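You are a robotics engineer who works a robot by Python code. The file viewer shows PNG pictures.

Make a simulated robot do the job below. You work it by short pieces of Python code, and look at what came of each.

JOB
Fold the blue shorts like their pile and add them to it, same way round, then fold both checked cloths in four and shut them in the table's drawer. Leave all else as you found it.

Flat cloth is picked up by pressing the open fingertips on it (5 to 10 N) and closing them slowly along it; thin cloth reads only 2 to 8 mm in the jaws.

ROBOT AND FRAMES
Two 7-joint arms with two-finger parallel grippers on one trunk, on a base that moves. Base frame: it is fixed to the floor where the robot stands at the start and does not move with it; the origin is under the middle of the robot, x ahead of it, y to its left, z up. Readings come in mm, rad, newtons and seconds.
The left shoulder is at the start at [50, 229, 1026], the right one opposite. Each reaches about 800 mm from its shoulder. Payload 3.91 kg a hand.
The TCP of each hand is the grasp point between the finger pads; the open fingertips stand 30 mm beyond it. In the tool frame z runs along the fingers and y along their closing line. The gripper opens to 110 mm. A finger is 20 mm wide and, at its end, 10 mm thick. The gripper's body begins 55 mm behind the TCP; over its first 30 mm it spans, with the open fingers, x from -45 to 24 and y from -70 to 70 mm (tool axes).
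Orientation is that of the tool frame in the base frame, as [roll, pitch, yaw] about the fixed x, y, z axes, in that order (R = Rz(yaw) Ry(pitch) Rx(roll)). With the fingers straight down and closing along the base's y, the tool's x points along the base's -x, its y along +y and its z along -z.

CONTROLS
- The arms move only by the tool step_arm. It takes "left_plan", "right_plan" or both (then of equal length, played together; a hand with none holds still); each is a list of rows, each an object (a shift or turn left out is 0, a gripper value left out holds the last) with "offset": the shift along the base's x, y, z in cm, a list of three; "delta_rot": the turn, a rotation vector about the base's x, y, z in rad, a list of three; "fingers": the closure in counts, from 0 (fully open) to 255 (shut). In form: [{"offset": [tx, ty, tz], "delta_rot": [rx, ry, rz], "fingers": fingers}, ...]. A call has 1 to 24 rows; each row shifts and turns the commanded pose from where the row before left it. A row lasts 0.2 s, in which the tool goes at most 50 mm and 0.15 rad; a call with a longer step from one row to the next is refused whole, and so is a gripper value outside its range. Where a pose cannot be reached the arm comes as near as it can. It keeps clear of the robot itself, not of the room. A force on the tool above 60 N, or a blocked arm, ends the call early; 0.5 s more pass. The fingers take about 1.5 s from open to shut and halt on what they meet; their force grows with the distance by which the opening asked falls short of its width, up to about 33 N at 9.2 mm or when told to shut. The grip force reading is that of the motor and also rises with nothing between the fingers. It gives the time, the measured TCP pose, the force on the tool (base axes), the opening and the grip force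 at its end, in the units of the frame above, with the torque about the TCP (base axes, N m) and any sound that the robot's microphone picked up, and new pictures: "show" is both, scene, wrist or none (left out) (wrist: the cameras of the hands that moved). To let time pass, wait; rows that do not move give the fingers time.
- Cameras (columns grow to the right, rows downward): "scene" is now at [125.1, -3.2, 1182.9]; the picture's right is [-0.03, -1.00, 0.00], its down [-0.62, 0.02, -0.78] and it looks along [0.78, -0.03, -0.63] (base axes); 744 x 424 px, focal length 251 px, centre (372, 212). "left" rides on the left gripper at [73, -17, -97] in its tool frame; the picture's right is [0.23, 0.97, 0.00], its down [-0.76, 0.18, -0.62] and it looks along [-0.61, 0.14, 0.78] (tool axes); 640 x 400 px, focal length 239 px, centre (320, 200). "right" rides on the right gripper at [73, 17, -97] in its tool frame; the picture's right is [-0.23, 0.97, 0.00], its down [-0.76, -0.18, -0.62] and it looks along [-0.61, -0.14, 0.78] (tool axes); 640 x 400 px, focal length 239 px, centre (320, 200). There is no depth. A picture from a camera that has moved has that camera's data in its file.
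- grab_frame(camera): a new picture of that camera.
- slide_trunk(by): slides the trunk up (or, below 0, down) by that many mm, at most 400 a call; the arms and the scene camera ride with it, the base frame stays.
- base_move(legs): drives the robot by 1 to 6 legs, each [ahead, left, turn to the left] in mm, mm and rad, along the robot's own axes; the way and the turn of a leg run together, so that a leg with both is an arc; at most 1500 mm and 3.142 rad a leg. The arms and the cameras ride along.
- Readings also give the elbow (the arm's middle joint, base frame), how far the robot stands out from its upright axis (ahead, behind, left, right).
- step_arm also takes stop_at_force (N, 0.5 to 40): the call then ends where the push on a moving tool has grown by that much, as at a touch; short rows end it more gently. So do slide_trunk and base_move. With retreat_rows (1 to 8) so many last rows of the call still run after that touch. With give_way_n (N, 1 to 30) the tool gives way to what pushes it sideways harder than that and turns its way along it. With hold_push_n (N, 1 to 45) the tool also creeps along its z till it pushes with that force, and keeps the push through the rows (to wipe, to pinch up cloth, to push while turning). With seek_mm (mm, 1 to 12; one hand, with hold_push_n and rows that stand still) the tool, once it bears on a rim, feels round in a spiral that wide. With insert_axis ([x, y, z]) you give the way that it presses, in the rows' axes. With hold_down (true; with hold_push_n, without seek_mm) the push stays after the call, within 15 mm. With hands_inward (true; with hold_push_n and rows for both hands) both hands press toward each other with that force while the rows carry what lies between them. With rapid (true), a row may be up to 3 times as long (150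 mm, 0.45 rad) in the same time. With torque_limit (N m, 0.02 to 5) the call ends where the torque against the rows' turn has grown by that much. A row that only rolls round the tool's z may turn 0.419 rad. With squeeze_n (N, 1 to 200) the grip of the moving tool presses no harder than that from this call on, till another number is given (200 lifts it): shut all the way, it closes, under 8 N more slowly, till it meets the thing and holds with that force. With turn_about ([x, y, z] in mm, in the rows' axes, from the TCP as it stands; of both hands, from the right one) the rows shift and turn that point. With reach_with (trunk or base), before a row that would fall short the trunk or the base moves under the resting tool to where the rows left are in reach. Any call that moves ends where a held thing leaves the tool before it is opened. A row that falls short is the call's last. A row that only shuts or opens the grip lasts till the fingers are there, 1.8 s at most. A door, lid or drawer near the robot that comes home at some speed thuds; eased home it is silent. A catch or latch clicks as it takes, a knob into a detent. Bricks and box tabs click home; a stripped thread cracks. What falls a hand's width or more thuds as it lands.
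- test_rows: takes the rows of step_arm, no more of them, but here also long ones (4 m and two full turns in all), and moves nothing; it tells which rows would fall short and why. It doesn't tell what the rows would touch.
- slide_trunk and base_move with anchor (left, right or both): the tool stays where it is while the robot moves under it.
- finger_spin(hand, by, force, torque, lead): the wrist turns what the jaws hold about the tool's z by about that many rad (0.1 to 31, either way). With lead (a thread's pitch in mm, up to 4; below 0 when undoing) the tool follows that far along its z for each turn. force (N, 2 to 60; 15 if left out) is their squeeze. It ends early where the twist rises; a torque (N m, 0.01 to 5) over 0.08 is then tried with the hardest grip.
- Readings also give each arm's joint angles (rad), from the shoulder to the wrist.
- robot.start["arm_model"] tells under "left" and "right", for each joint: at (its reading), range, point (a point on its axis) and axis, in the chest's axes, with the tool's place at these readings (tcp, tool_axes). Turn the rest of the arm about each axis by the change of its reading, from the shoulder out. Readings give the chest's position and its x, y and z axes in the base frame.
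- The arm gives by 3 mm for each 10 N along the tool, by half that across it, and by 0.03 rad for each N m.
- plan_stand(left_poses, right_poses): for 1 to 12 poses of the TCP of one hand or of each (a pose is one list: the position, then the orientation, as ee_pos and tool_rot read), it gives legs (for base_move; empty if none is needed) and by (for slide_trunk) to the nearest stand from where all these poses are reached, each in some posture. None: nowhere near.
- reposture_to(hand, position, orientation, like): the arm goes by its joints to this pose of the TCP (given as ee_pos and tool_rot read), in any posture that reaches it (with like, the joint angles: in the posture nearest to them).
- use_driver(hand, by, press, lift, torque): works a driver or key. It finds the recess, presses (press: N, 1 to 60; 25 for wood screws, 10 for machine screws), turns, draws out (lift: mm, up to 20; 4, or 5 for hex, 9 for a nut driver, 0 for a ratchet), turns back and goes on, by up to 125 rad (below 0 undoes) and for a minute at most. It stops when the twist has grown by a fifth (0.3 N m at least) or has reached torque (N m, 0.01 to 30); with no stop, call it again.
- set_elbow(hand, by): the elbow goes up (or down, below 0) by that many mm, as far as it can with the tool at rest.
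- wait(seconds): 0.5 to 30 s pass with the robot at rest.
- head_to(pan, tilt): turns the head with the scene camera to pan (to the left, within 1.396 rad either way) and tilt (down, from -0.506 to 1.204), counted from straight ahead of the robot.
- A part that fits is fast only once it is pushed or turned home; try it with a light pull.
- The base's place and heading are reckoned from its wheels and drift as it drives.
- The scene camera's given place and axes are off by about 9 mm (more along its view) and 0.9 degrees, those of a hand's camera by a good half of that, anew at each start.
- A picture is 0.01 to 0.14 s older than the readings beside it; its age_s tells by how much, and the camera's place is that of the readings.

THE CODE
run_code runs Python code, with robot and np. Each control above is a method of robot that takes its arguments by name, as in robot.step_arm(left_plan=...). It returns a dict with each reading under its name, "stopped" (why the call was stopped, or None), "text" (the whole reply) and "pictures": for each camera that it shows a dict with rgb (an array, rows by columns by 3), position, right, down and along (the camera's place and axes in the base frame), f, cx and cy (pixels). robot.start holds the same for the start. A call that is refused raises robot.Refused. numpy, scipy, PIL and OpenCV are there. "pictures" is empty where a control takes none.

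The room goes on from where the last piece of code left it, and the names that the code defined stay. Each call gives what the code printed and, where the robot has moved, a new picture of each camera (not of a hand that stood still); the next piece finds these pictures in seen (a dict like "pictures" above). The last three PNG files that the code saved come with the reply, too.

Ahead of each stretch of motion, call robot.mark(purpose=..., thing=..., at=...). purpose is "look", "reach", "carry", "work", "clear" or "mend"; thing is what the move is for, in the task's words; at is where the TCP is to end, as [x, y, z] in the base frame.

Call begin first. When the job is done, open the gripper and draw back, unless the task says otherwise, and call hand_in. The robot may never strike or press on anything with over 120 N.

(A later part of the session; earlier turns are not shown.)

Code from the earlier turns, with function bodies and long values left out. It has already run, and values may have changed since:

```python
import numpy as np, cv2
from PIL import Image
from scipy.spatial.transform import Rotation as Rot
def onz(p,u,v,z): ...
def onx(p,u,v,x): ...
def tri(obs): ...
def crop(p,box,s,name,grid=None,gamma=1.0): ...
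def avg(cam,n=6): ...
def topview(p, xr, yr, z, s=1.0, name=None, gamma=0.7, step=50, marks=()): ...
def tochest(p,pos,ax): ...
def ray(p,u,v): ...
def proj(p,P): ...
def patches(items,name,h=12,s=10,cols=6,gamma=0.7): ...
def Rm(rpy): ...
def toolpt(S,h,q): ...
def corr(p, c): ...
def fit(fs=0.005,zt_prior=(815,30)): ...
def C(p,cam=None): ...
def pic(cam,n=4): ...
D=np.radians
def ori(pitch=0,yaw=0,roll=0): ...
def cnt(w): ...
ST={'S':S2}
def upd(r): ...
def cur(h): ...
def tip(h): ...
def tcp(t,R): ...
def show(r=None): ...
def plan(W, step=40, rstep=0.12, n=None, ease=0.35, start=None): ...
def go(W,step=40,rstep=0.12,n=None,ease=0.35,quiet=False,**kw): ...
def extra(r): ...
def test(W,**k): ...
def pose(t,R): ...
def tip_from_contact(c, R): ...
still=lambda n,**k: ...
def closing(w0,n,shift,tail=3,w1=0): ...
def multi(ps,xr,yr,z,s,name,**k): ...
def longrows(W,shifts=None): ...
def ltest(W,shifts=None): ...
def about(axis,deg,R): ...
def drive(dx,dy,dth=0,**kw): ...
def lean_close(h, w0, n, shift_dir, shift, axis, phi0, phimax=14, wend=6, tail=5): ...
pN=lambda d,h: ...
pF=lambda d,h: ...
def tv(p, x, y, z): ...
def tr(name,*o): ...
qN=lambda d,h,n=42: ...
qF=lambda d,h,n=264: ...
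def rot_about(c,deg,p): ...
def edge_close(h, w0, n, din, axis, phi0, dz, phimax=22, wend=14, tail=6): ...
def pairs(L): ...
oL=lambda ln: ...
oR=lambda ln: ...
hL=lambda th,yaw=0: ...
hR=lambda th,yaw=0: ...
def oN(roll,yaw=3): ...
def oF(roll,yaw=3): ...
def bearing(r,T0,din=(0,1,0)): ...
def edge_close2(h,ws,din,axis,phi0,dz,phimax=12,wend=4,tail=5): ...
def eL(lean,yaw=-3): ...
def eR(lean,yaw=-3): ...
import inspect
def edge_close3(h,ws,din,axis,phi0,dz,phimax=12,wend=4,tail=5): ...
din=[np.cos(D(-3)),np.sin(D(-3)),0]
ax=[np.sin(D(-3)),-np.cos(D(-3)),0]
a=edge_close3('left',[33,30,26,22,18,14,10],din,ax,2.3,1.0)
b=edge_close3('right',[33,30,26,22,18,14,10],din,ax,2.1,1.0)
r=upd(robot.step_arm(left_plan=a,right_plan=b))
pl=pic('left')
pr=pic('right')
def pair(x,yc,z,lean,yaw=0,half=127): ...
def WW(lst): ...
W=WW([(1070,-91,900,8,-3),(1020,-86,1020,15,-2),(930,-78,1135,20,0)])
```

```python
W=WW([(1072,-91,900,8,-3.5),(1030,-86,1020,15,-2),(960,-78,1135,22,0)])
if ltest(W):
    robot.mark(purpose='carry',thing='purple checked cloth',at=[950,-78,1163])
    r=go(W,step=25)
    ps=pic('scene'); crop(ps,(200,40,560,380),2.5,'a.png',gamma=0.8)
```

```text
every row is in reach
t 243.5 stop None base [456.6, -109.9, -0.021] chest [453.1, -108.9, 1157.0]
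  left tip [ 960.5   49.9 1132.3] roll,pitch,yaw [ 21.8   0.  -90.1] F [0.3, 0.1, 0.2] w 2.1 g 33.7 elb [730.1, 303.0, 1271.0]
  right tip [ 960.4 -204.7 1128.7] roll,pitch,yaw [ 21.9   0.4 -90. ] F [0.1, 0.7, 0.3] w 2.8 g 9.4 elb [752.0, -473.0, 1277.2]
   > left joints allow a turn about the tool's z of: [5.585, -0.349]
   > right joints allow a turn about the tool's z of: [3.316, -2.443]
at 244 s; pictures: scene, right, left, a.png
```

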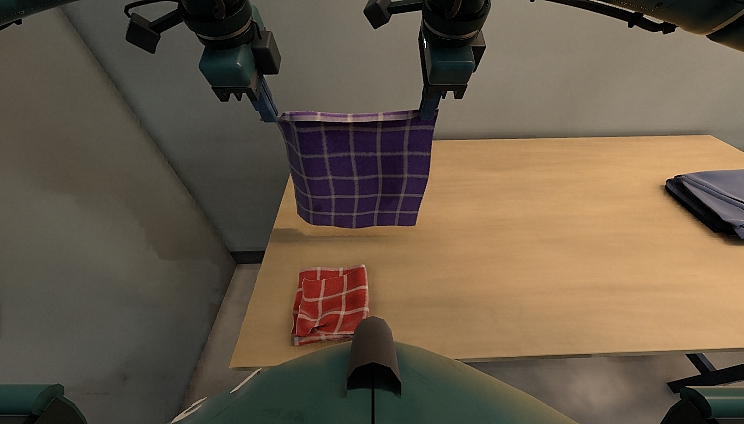

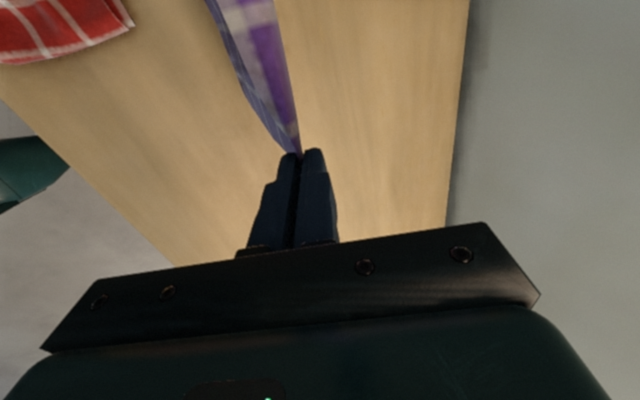

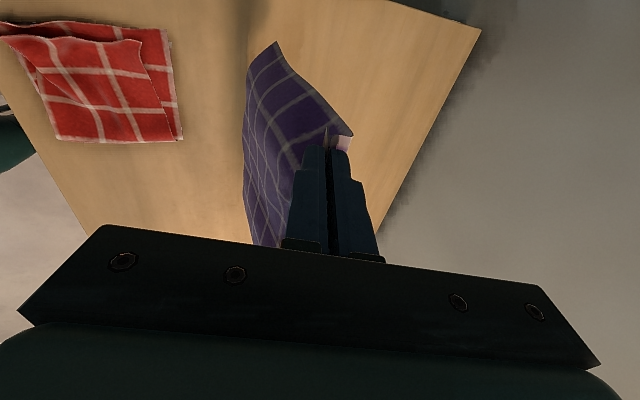

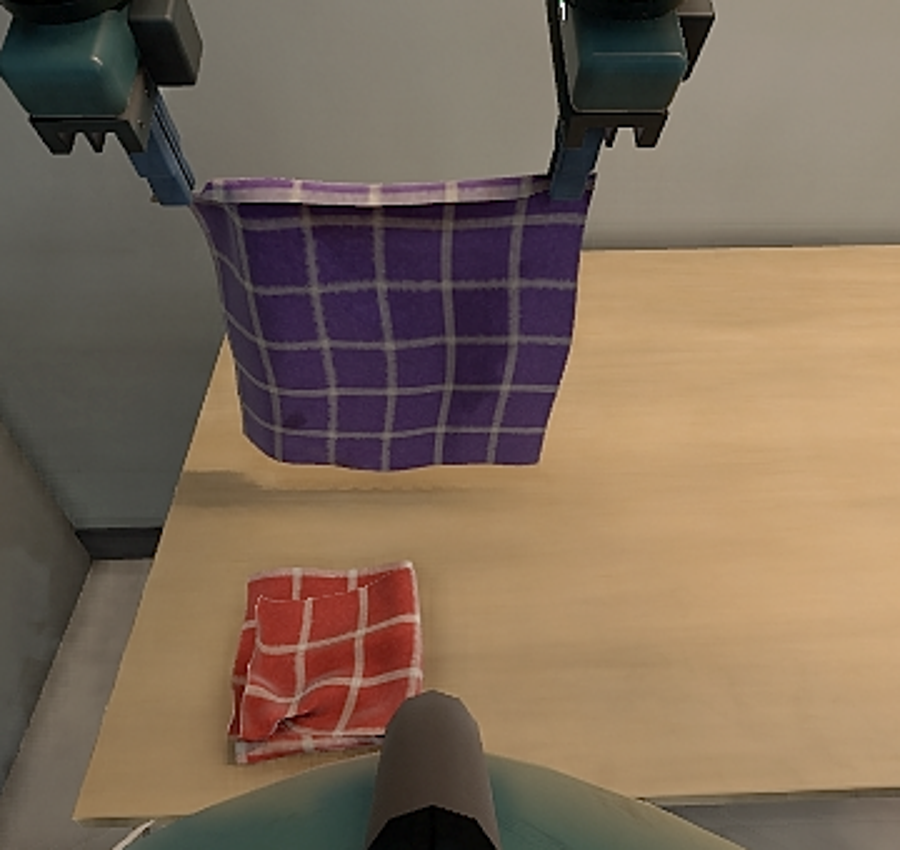

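```python
pl=pic('left'); pr=pic('right')
crop(pl,(230,30,430,240),4.5,'a.png',gamma=0.55); crop(ps,(240,70,460,240),5,'b.png',gamma=0.6,grid=20)
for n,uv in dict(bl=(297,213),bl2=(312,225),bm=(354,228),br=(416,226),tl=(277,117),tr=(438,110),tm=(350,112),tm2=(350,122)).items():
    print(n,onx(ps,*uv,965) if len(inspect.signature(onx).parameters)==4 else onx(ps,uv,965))
```

```text
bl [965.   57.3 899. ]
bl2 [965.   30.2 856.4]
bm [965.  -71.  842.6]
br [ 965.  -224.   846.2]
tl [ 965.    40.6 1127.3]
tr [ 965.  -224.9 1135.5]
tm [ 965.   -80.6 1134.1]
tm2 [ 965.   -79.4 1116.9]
at 244 s; pictures: a.png, b.png
```

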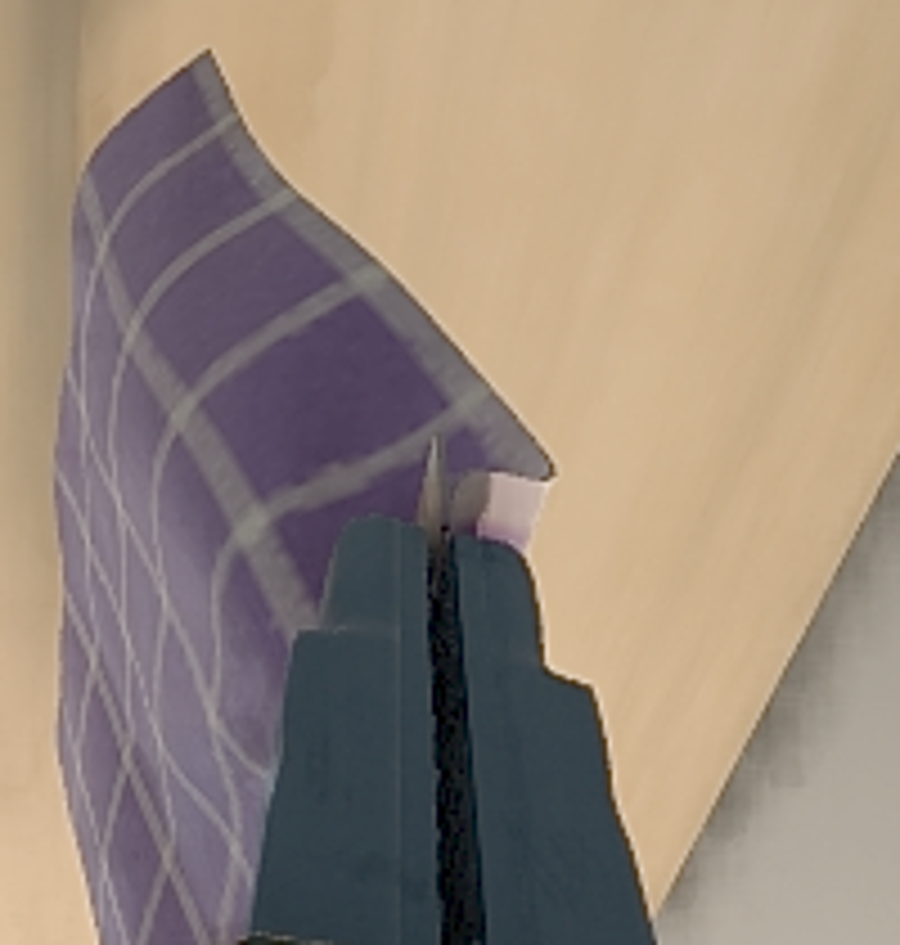

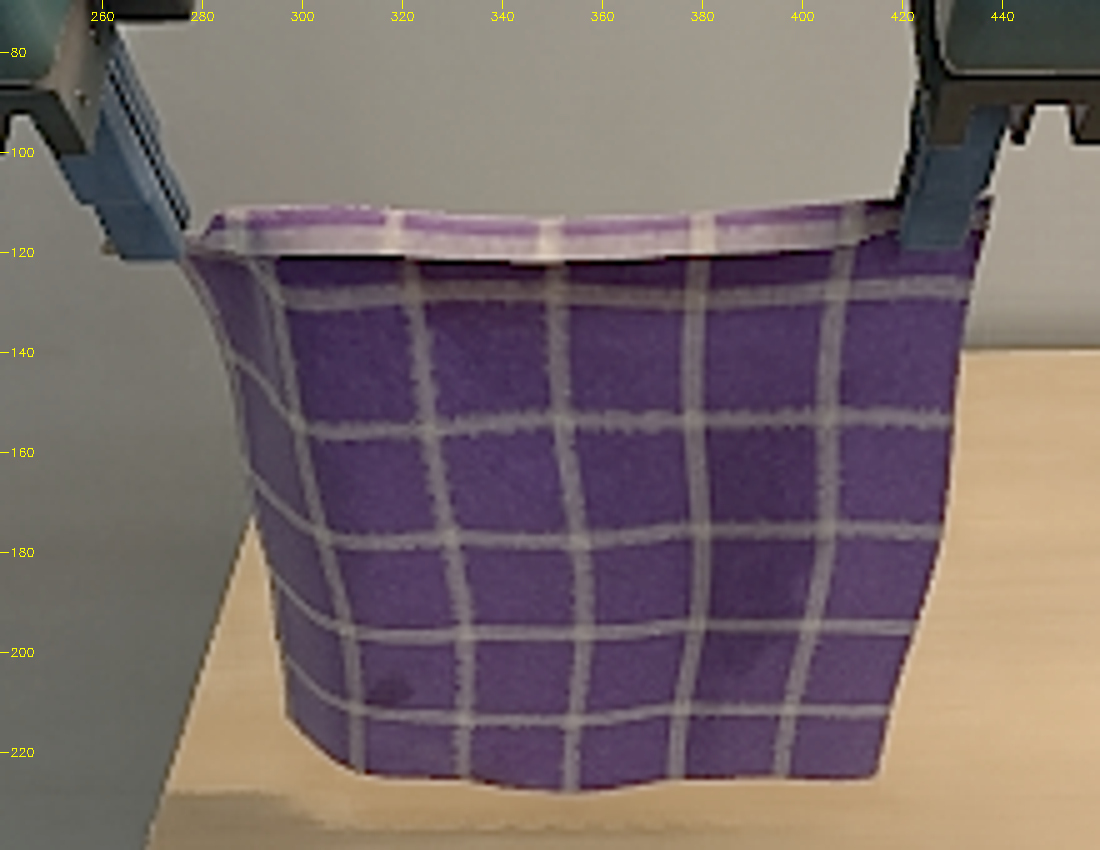

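```python
robot.mark(purpose='carry',thing='purple checked cloth',at=[890,-366,1160])
r=drive(-62,-288,0.021)
ps=pic('scene'); crop(ps,(100,40,600,424),2,'a.png',gamma=0.8)
```

```text
t 246.9 stop None base [392.8, -397.9, 0.001] chest [393.4, -399.1, 1157.0]
  left tip [ 897.4 -230.2 1132.4] roll,pitch,yaw [ 21.8   0.  -88.9] F [0.1, -0.1, 0.4] w 2.1 g 32.9 elb [661.8, 18.9, 1271.0]
  right tip [ 902.1 -485.1 1128.7] roll,pitch,yaw [ 21.9   0.5 -88.9] F [0.3, 1.1, 0.3] w 2.8 g 9.7 elb [698.9, -757.1, 1277.0]
at 248 s; pictures: scene, right, left, a.png
```

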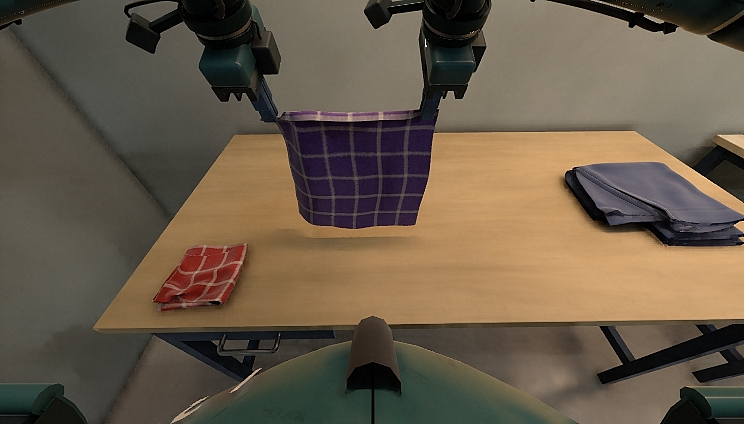

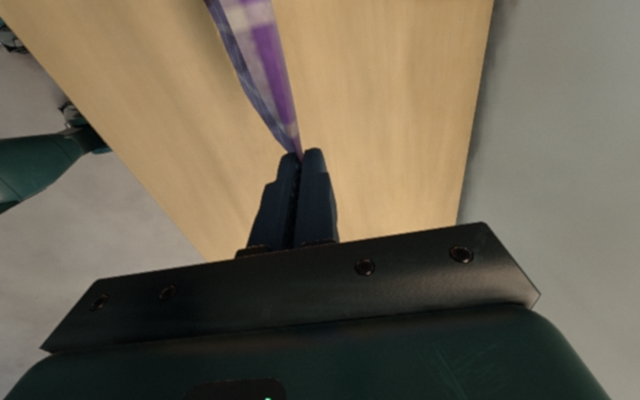

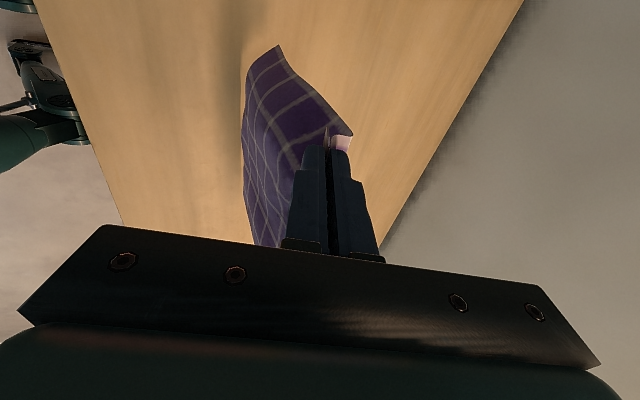

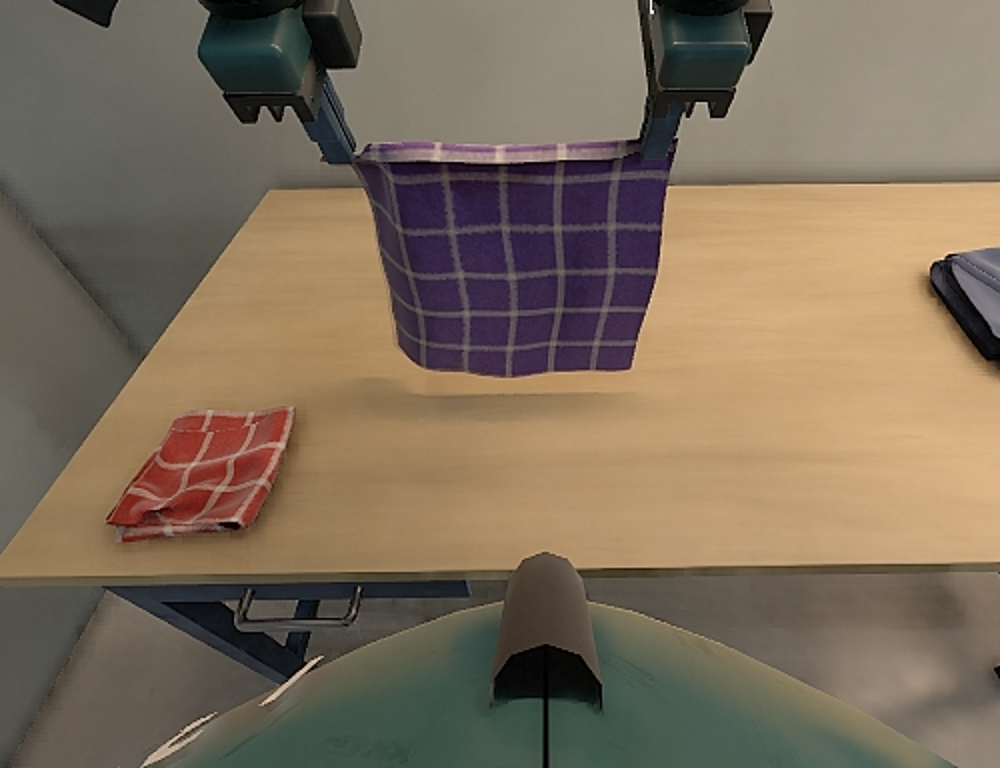

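```python
yc=-360; Z0=819.5
lay=[(875,yc,Z0+278,18,1),(810,yc,Z0+215,12,1),(750,yc,Z0+160,4,1),(698,yc,Z0+112,-5,1)]
fold=[(760,yc,Z0+122,-20,1),(825,yc,Z0+85,-36,1),(868,yc,Z0+20,-46,1)]
if ltest(WW(lay+fold)):
    robot.mark(purpose='work',thing='purple checked cloth',at=[700,-360,961])
    r=go(WW(lay),step=22)
    ps=pic('scene'); pl=pic('left'); pr=pic('right')
    topview(ps,(650,1000),(-600,-130),818,2.2,'a.png',marks=[tip('left'),tip('right')])
```

```text
right hand would fall short: row 7 (row 7: joint 6 at its end (1 is at the shoulder); short by 13.0 mm and 0.035 rad; no clear posture reaches the last pose from here; it does with the base 100.0 mm ahead and 0.0 to the left; it does with the tool turned by [0.262, -0.367, -0.262] rad about the base axes; with reach_with the robot looks for a place from which the rows are in reach)
at 248 s; pictures: scene
```

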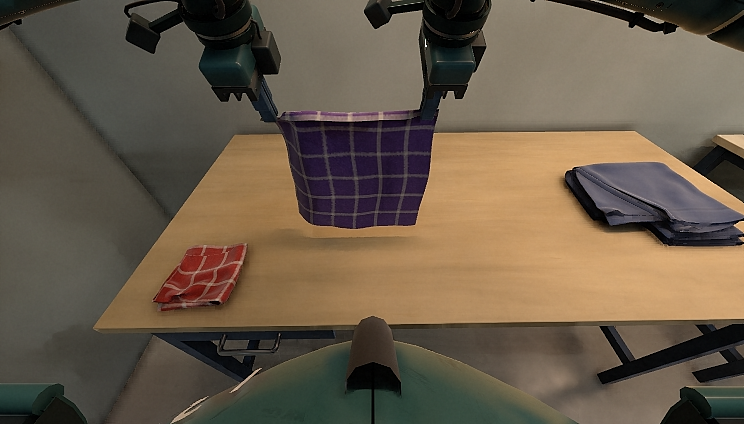

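```python
def tt(W,shifts=None):
    t=robot.test_rows(**longrows(W,shifts))['text']; return t[:230]
for xe,ln in[(868,-40),(850,-43),(850,-46),(835,-46)]:
    fold=[(760,yc,Z0+122,-20,1),(xe-40,yc,Z0+85,ln+10,1),(xe,yc,Z0+20,ln,1),(xe+28,yc,Z0+40,ln+3,1),(xe+35,yc,Z0+90,ln+20,1)]
    print(xe,ln,tt(WW(lay+fold)))
for dx in (30,50,70):
    xe,ln=868,-46
    fold=[(760,yc,Z0+122,-20,1),(xe-40,yc,Z0+85,ln+10,1),(xe,yc,Z0+20,ln,1),(xe+28,yc,Z0+40,ln+3,1),(xe+35,yc,Z0+90,ln+20,1)]
    print(dx,tt(WW(lay+fold),[(dx,0)]*9))
```

```text
868 -40 right hand would fall short: row 8 (row 8: joint 4, 6 at its end (1 is at the shoulder); short by 12.0 mm and 0.017 rad; another posture of the arm reaches the last pose; with reach_with the robot looks for a place from which the 
850 -43 every row is in reach
850 -46 right hand would fall short: row 8 (row 8: joint 6 at its end (1 is at the shoulder); short by 23.0 mm and 0.035 rad; another posture of the arm reaches the last pose; with reach_with the robot looks for a place from which the row
835 -46 every row is in reach
30 every row is in reach
50 every row is in reach
70 left hand would fall short: row 4 (row 4: joint 4, 7 at its end (1 is at the shoulder); short by 52.0 mm and 0.122 rad; another posture of the arm reaches the last pose; with reach_with the robot looks for a place from which the r
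at 248 s; pictures: scene
```

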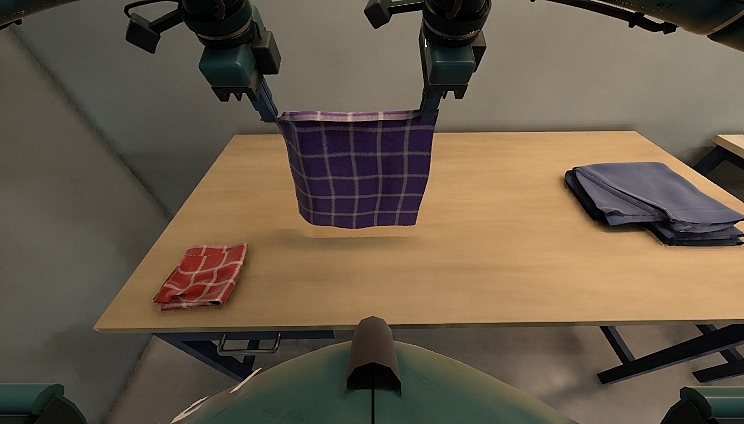

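```python
lay=[(862,yc,Z0+286,18,1),(790,yc,Z0+220,12,1),(728,yc,Z0+163,4,1),(675,yc,Z0+113,-8,1)]
xe,ln=846,-44
fold=[(740,yc,Z0+122,-20,1),(xe-40,yc,Z0+85,ln+10,1),(xe,yc,Z0+20,ln,1),(xe+28,yc,Z0+40,ln+3,1),(xe+35,yc,Z0+90,ln+20,1)]
if ltest(WW(lay+fold)):
    robot.mark(purpose='work',thing='purple checked cloth',at=[679,-360,962])
    r=go(WW(lay),step=22)
    ps=pic('scene'); pl=pic('left'); pr=pic('right')
    topview(ps,(650,1000),(-600,-130),818,2.2,'a.png',marks=[tip('left'),tip('right')])
```

```text
every row is in reach
t 252.4 stop None base [392.9, -397.7, 0.001] chest [393.2, -398.6, 1156.1]
  left tip [ 672.8 -233.4  934.1] roll,pitch,yaw [ -8.   0. -89.] F [0.8, -0.6, 0.5] w 1.8 g 32.9 elb [649.0, 56.9, 1212.0]
  right tip [ 678.  -486.8  930.5] roll,pitch,yaw [ -7.6   0.2 -89. ] F [0.7, 0.5, 0.4] w 2.8 g 9.2 elb [708.9, -785.0, 1184.8]
   > left joints allow a turn about the tool's z of: [5.934, 0.0]
   > right joints allow a turn about the tool's z of: [2.967, -2.967]
at 253 s; pictures: scene, right, left, a.png
```

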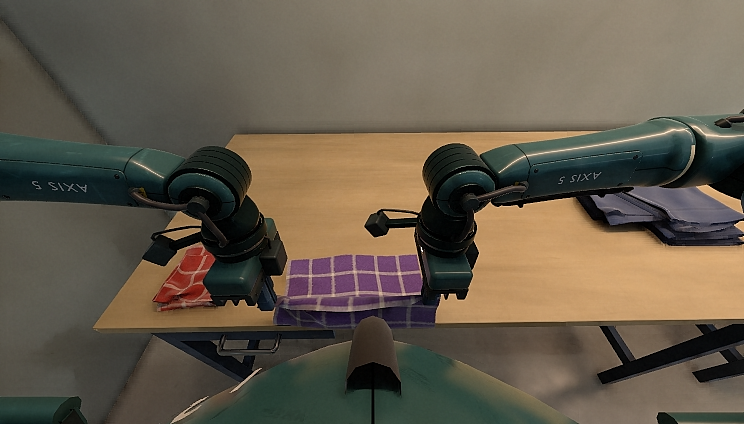

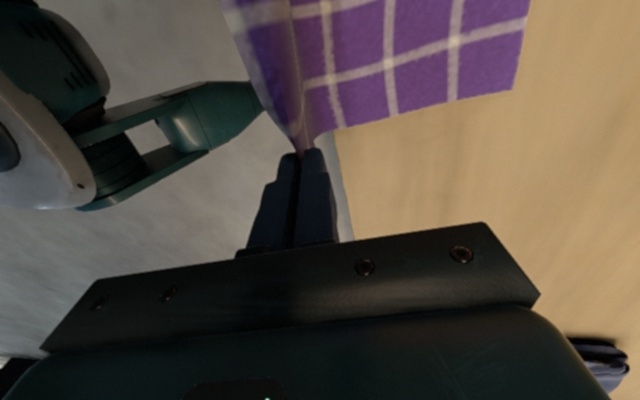

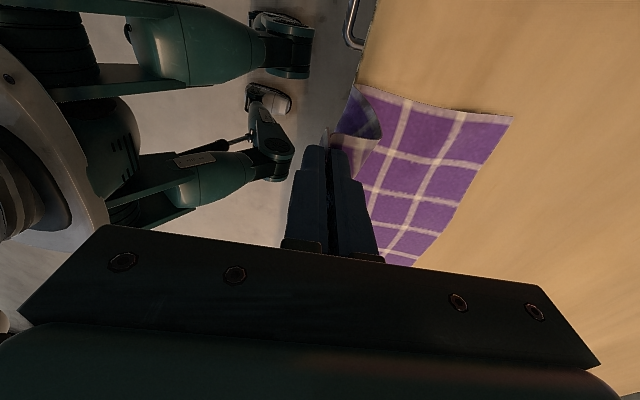

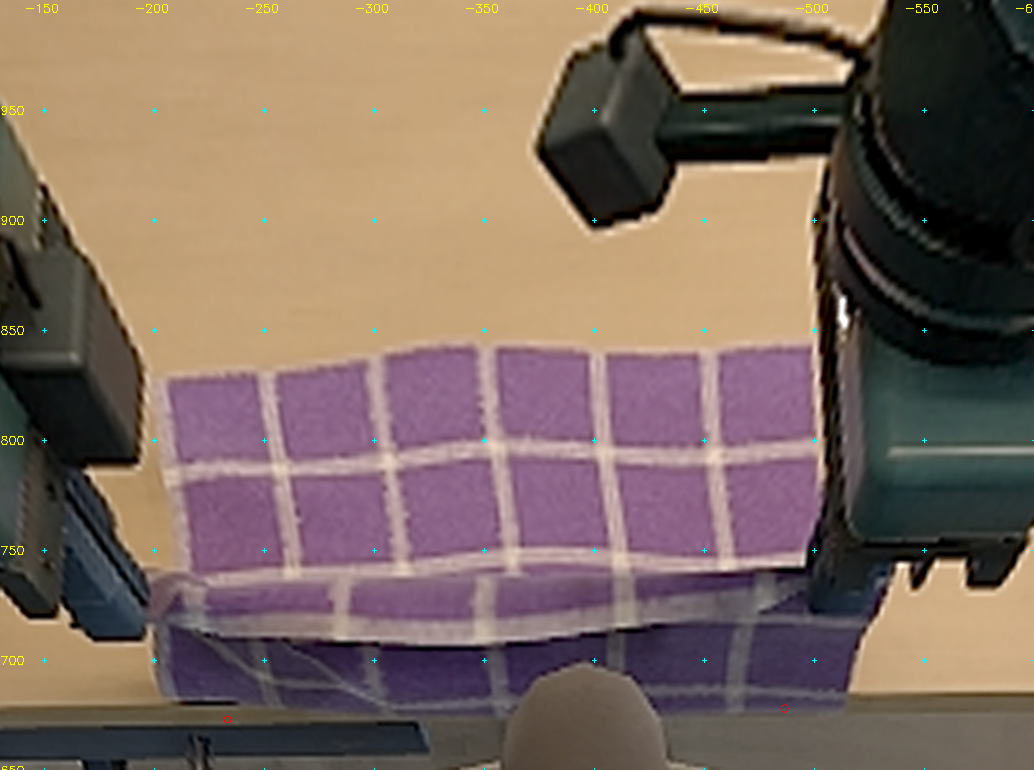

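```python
Image.fromarray(np.hstack([topview(pl,(640,900),(-340,-160),822,3,None,step=20,marks=[tip('left')]),topview(pr,(640,900),(-560,-380),819,3,None,step=20,marks=[tip('right')])])).save('c.png')
crop(pl,(290,50,540,280),4,'b.png',gamma=0.6)
```

```text
at 253 s; pictures: c.png, b.png
```

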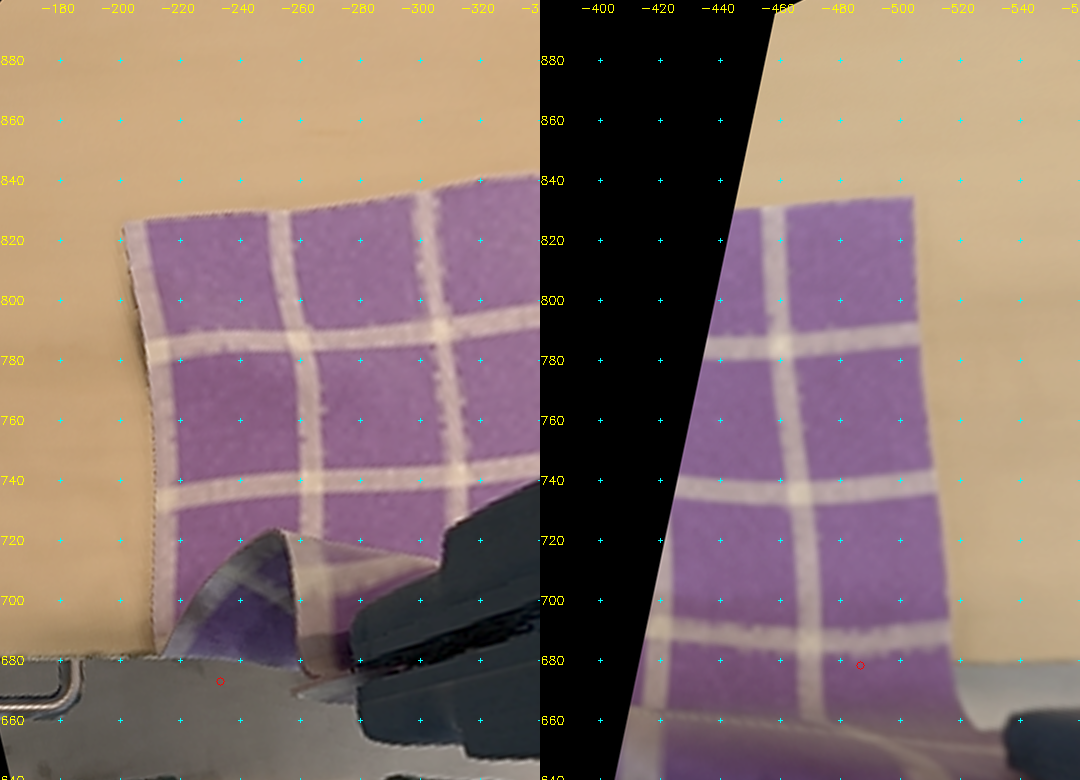

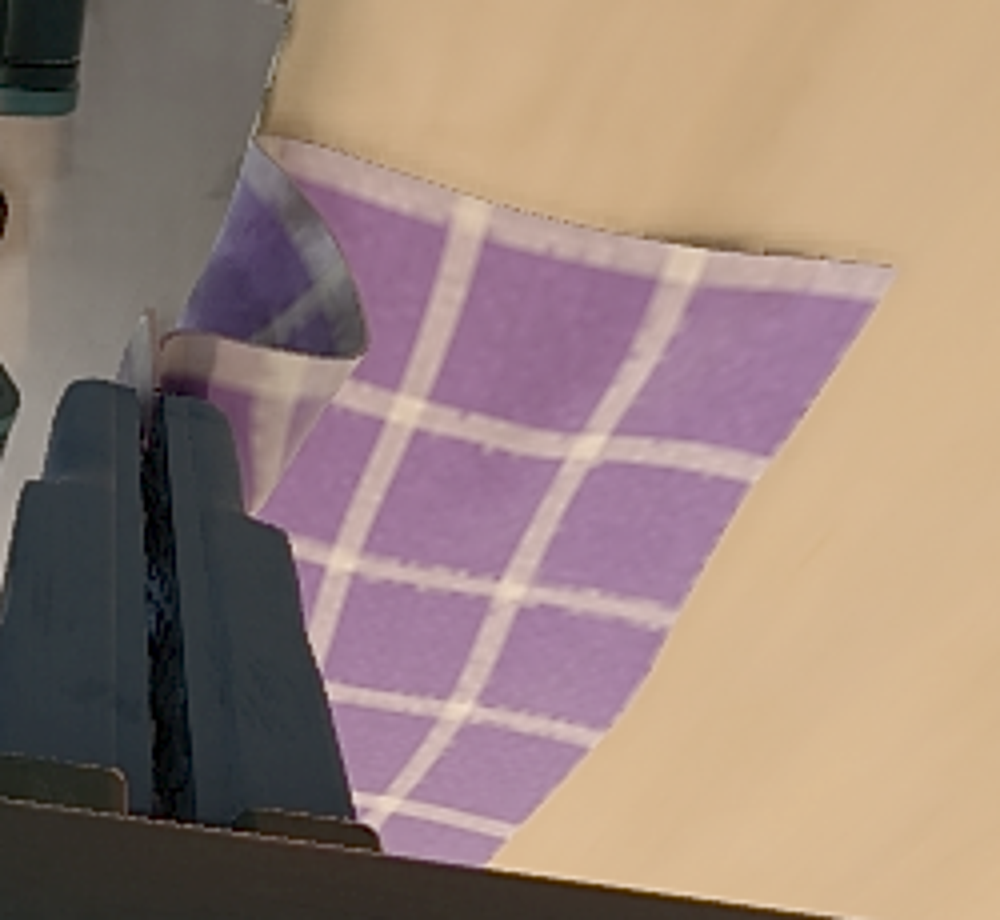

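```python
fold=[(722,-358,Z0+106,-18,1.2),(767,-355,Z0+80,-31,1.5),(797,-353,Z0+46,-41,1.8),(810,-352.5,Z0+20,-46,2)]
rel=[(838,-352,Z0+42,-44,2),(850,-352,Z0+90,-25,2)]
if ltest(WW(fold+rel)):
    robot.mark(purpose='work',thing='purple checked cloth',at=[832,-352,860])
    r=go(WW(fold),step=16,rstep=0.07)
    ps=pic('scene'); pl=pic('left'); pr=pic('right')
    topview(ps,(650,1000),(-600,-130),820,2.2,'a.png',marks=[tip('left'),tip('right')])
    Image.fromarray(np.hstack([topview(pl,(640,900),(-340,-160),824,3,None,step=20,marks=[tip('left')]),topview(pr,(640,900),(-560,-380),821,3,None,step=20,marks=[tip('right')])])).save('c.png')
```

```text
every row is in reach
t 255.8 stop None base [392.9, -397.7, 0.001] chest [393.2, -398.6, 1156.4]
  left tip [ 805.4 -225.8  840.2] roll,pitch,yaw [-46.    0.1 -88.1] F [0.9, -1.6, 0.9] w 1.8 g 32.9 elb [733.8, -68.0, 1112.0]
  right tip [ 814.6 -479.7  837.9] roll,pitch,yaw [-46.2   0.1 -87.6] F [0.7, 1.4, 0.4] w 2.8 g 9.6 elb [745.2, -645.1, 1085.0]
   > left joints allow a turn about the tool's z of: [5.236, -1.047]
   > right joints allow a turn about the tool's z of: [4.014, -2.094]
at 256 s; pictures: scene, right, left, a.png, c.png
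```

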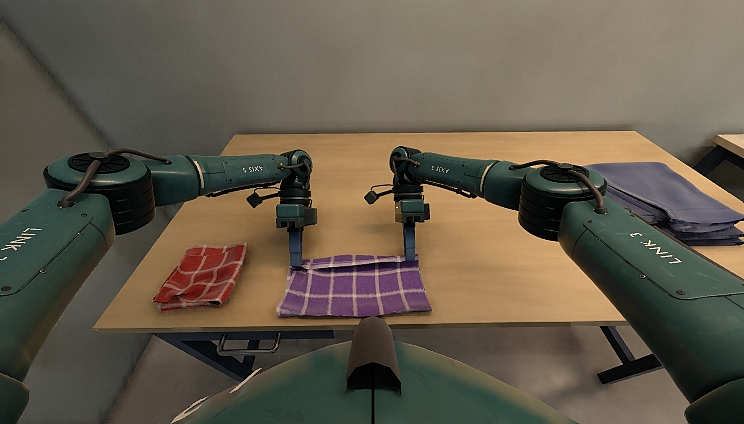

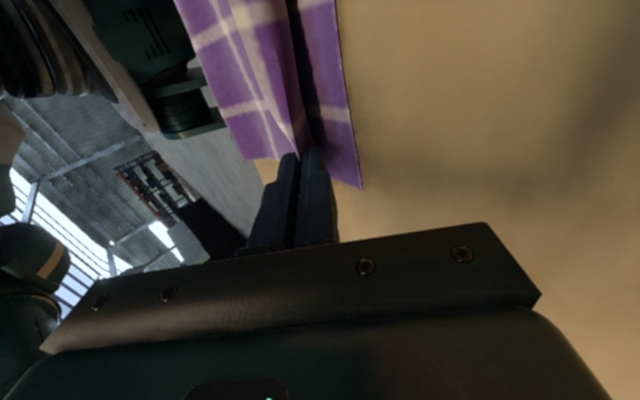

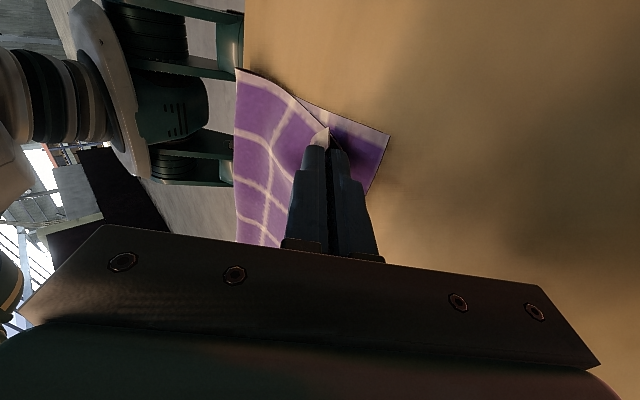

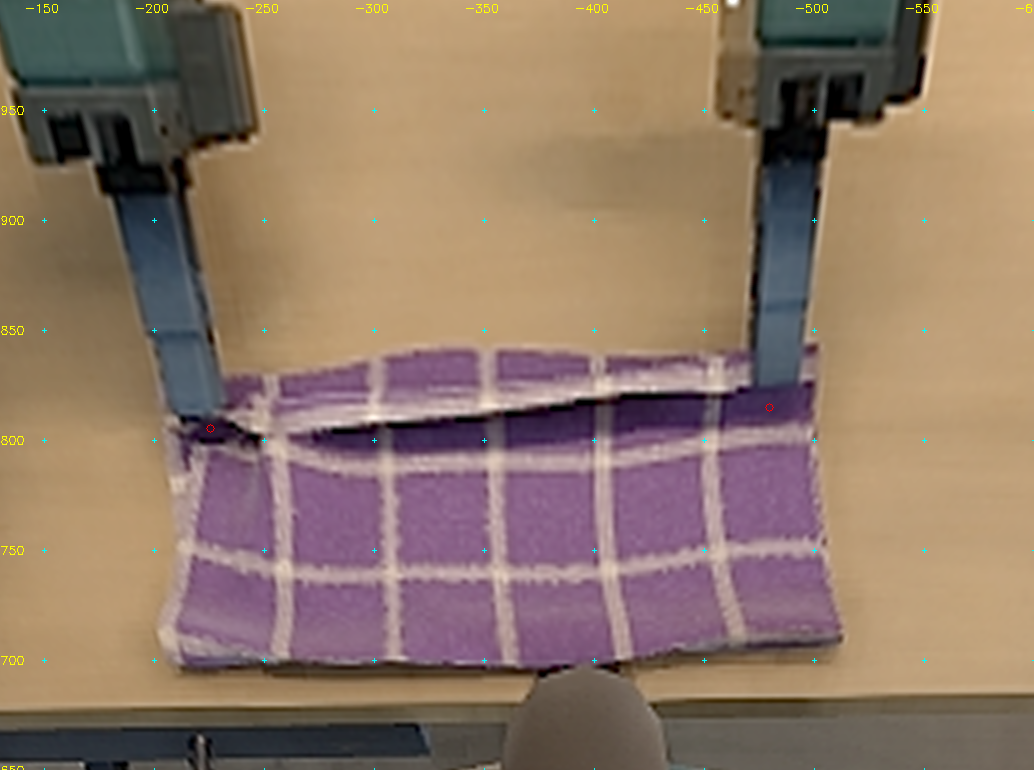

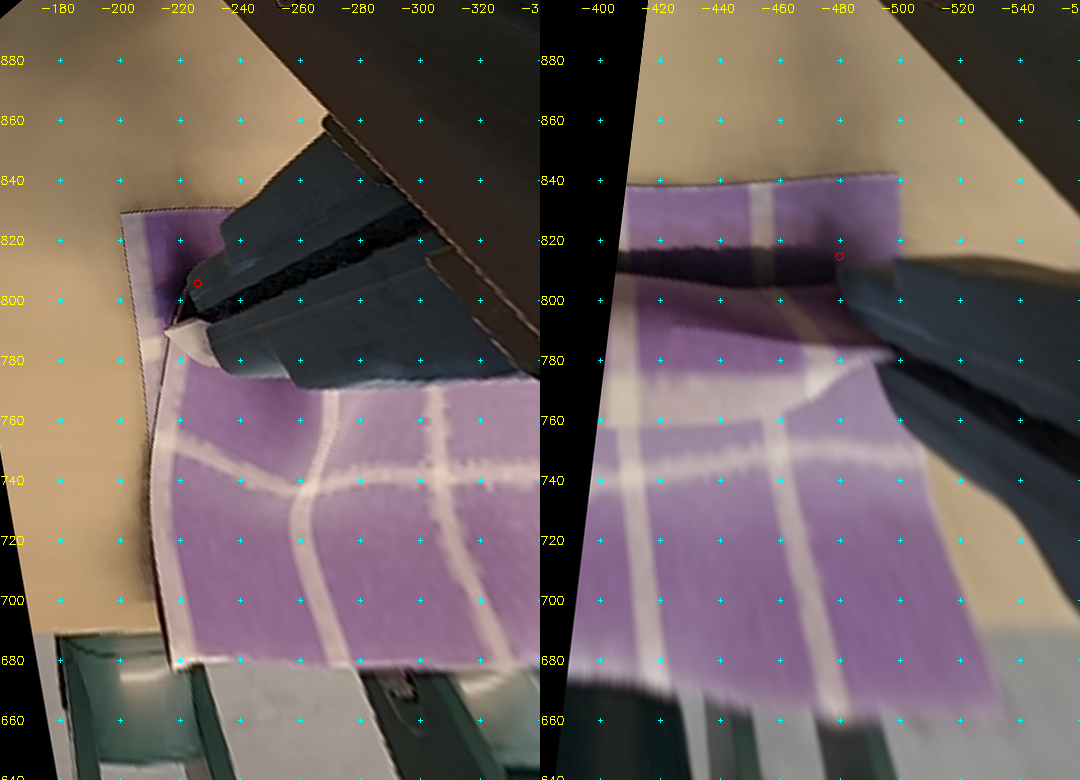

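```python
robot.mark(purpose='clear',thing='purple checked cloth',at=[863,-352,937])
r=upd(robot.step_arm(left_plan=[dict(offset=[0.1,0,0.0],fingers=cnt(28))]+still(2),right_plan=[dict(offset=[0.1,0,0.0],fingers=cnt(28))]+still(2)))
print(r['left_width'],r['right_width'],r['left_contact_force'],r['right_contact_force'])
W=WW([(840,-352,Z0+36,-45,2),(850,-352,Z0+85,-25,2)])
for h in W: W[h]=[w+(34,) for w in W[h]]
r=go(W,step=16,rstep=0.09)
ps=pic('scene'); pl=pic('left'); pr=pic('right')
topview(ps,(650,1000),(-600,-130),820,2.2,'a.png',marks=[tip('left'),tip('right')])
Image.fromarray(np.hstack([topview(pl,(640,900),(-340,-160),824,3,None,step=20,marks=[tip('left')]),topview(pr,(640,900),(-560,-380),821,3,None,step=20,marks=[tip('right')])])).save('c.png')
```

```text
27.6 27.8 [0.8, -1.1, 3.2] [0.7, 0.9, 0.9]
t 258.8 stop None base [392.9, -397.7, 0.001] chest [393.4, -398.5, 1159.2]
  left tip [ 845.3 -225.5  906.4] roll,pitch,yaw [-24.6  -0.1 -87.9] F [0.6, -0.8, 0.8] w 34.5 g 0.0 elb [718.7, -28.9, 1181.1]
  right tip [ 854.6 -479.1  903.3] roll,pitch,yaw [-25.1  -0.1 -87.7] F [0.3, 1.3, 0.4] w 34.3 g 0.0 elb [747.0, -692.8, 1150.9]
   > left joints allow a turn about the tool's z of: [5.411, -0.698]
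   > right joints allow a turn about the tool's z of: [4.014, -2.269]
at 259 s; pictures: scene, right, left, a.png, c.png
```

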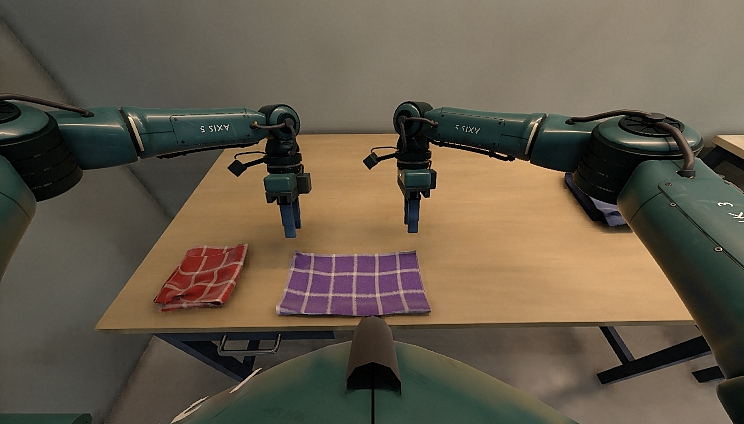

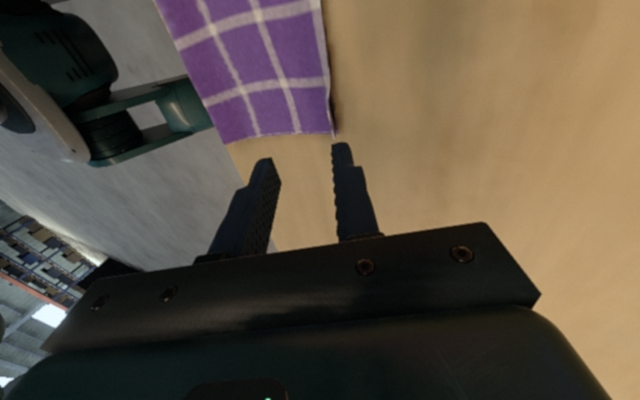

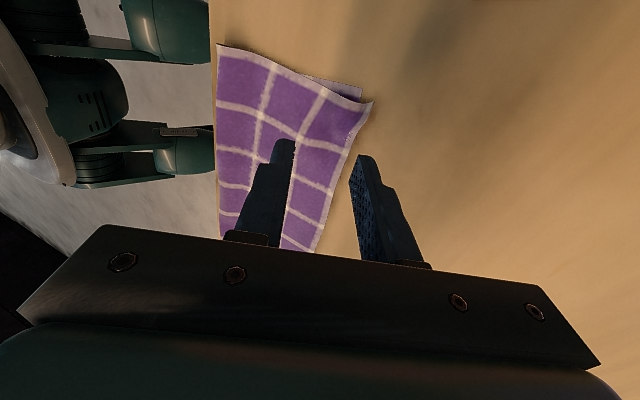

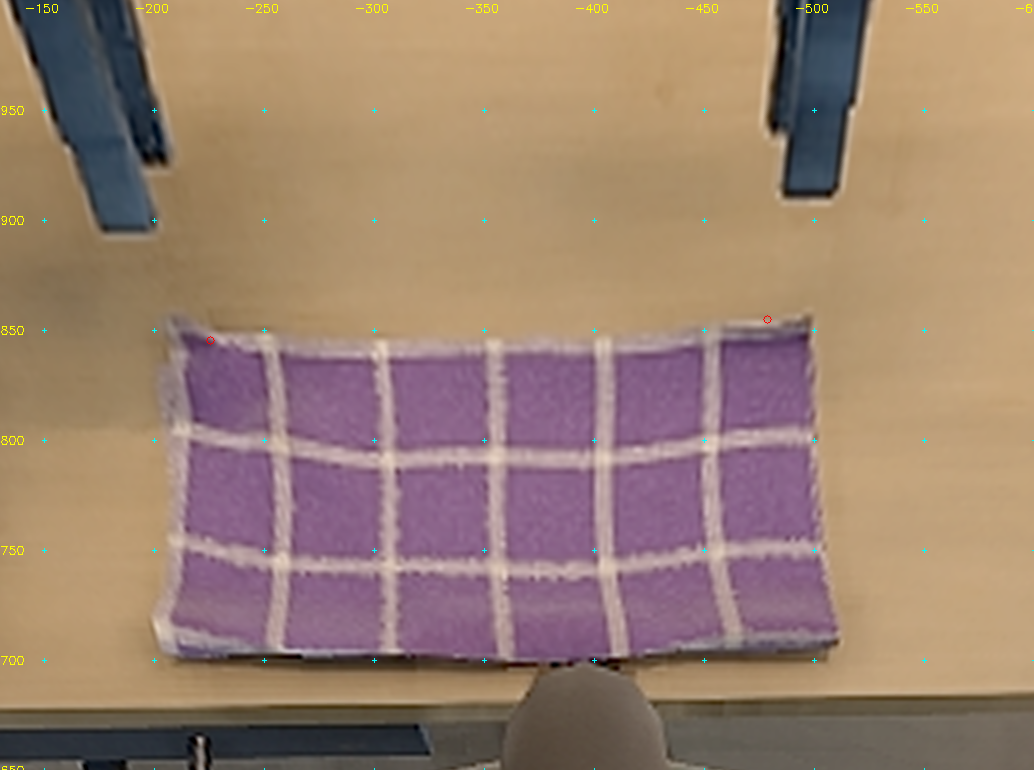

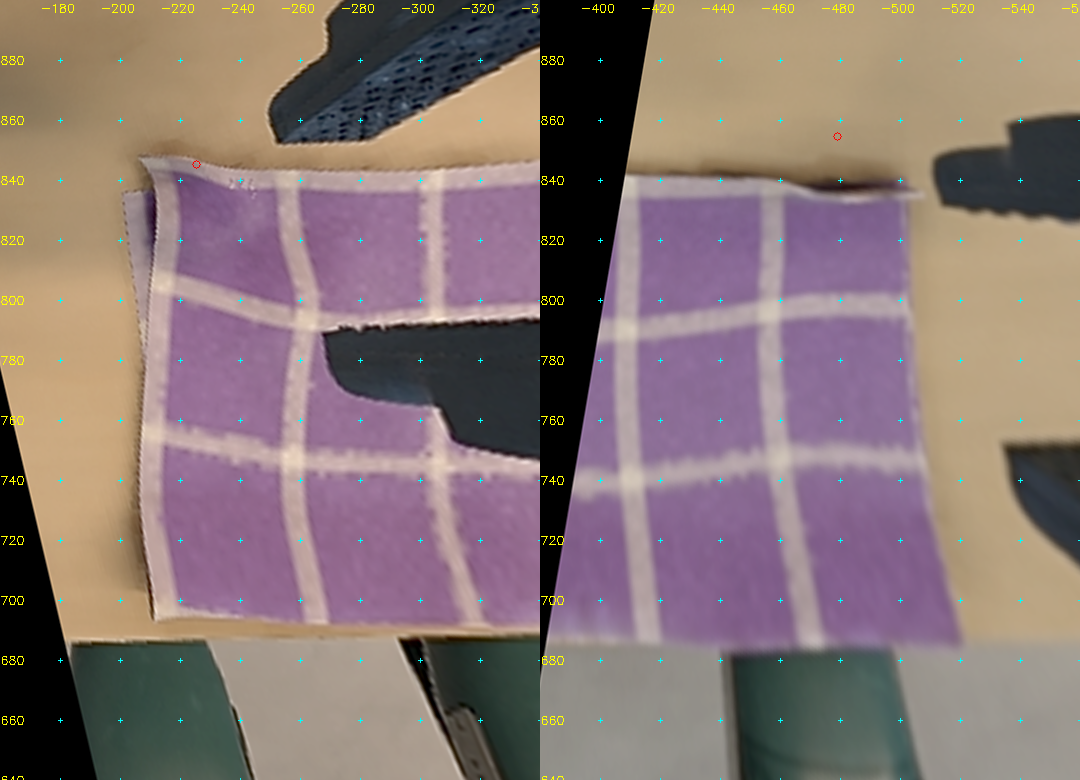

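```python
def slerp(Ra,Rb,a): return Rot.from_rotvec(a*Rot.from_matrix(Rb@Ra.T).as_rotvec()).as_matrix()@Ra
RL,RR=cur('left')[1],cur('right')[1]
W={'right':[((790,-487,900),slerp(RR,oN(3.3),0.5)),((732,-492,880),slerp(RR,oN(3.3),0.97)),((727,-493,852),oN(3.3))],
   'left':[((855,-295,906),slerp(RL,oF(3.3),0.4)),((845,-405,892),slerp(RL,oF(3.3),0.8)),((820,-488,855),oF(3.3))]}
pl_=plan(W,35,0.13); print(len(pl_['left_plan']))
t=robot.test_rows(**{k:v[:24] for k,v in pl_.items()})['text']; print(t)
if 'every row' in t:
    robot.mark(purpose='reach',thing='purple checked cloth',at=[720,-491,881])
    r=go(W,step=35,rstep=0.13)
    ps=pic('scene'); pl=pic('left'); pr=pic('right')
    Image.fromarray(np.hstack([topview(pl,(670,880),(-560,-420),824,4,None,step=20,marks=[tip('left')]),topview(pr,(670,880),(-560,-420),821,4,None,step=20,marks=[tip('right')])])).save('c.png')
```

```text
19
every row is in reach
t 263.3 stop None base [392.9, -397.7, 0.001] chest [393.3, -398.3, 1156.9]
  left tip [ 820.5 -487.5  854. ] roll,pitch,yaw [  -4.   -13.8 -176.2] F [0.8, -0.3, 0.6] w 34.5 g 0.1 elb [746.1, -235.1, 1130.9]
  right tip [ 727.  -492.8  851.9] roll,pitch,yaw [  3.7 -13.9   1.9] F [0.0, 0.9, 0.0] w 34.3 g 0.1 elb [704.8, -794.9, 1152.0]
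   > left joints allow a turn about the tool's z of: [4.189, -1.745]
   > right joints allow a turn about the tool's z of: [4.887, -2.094]
at 263 s; pictures: scene, right, left, c.png
```

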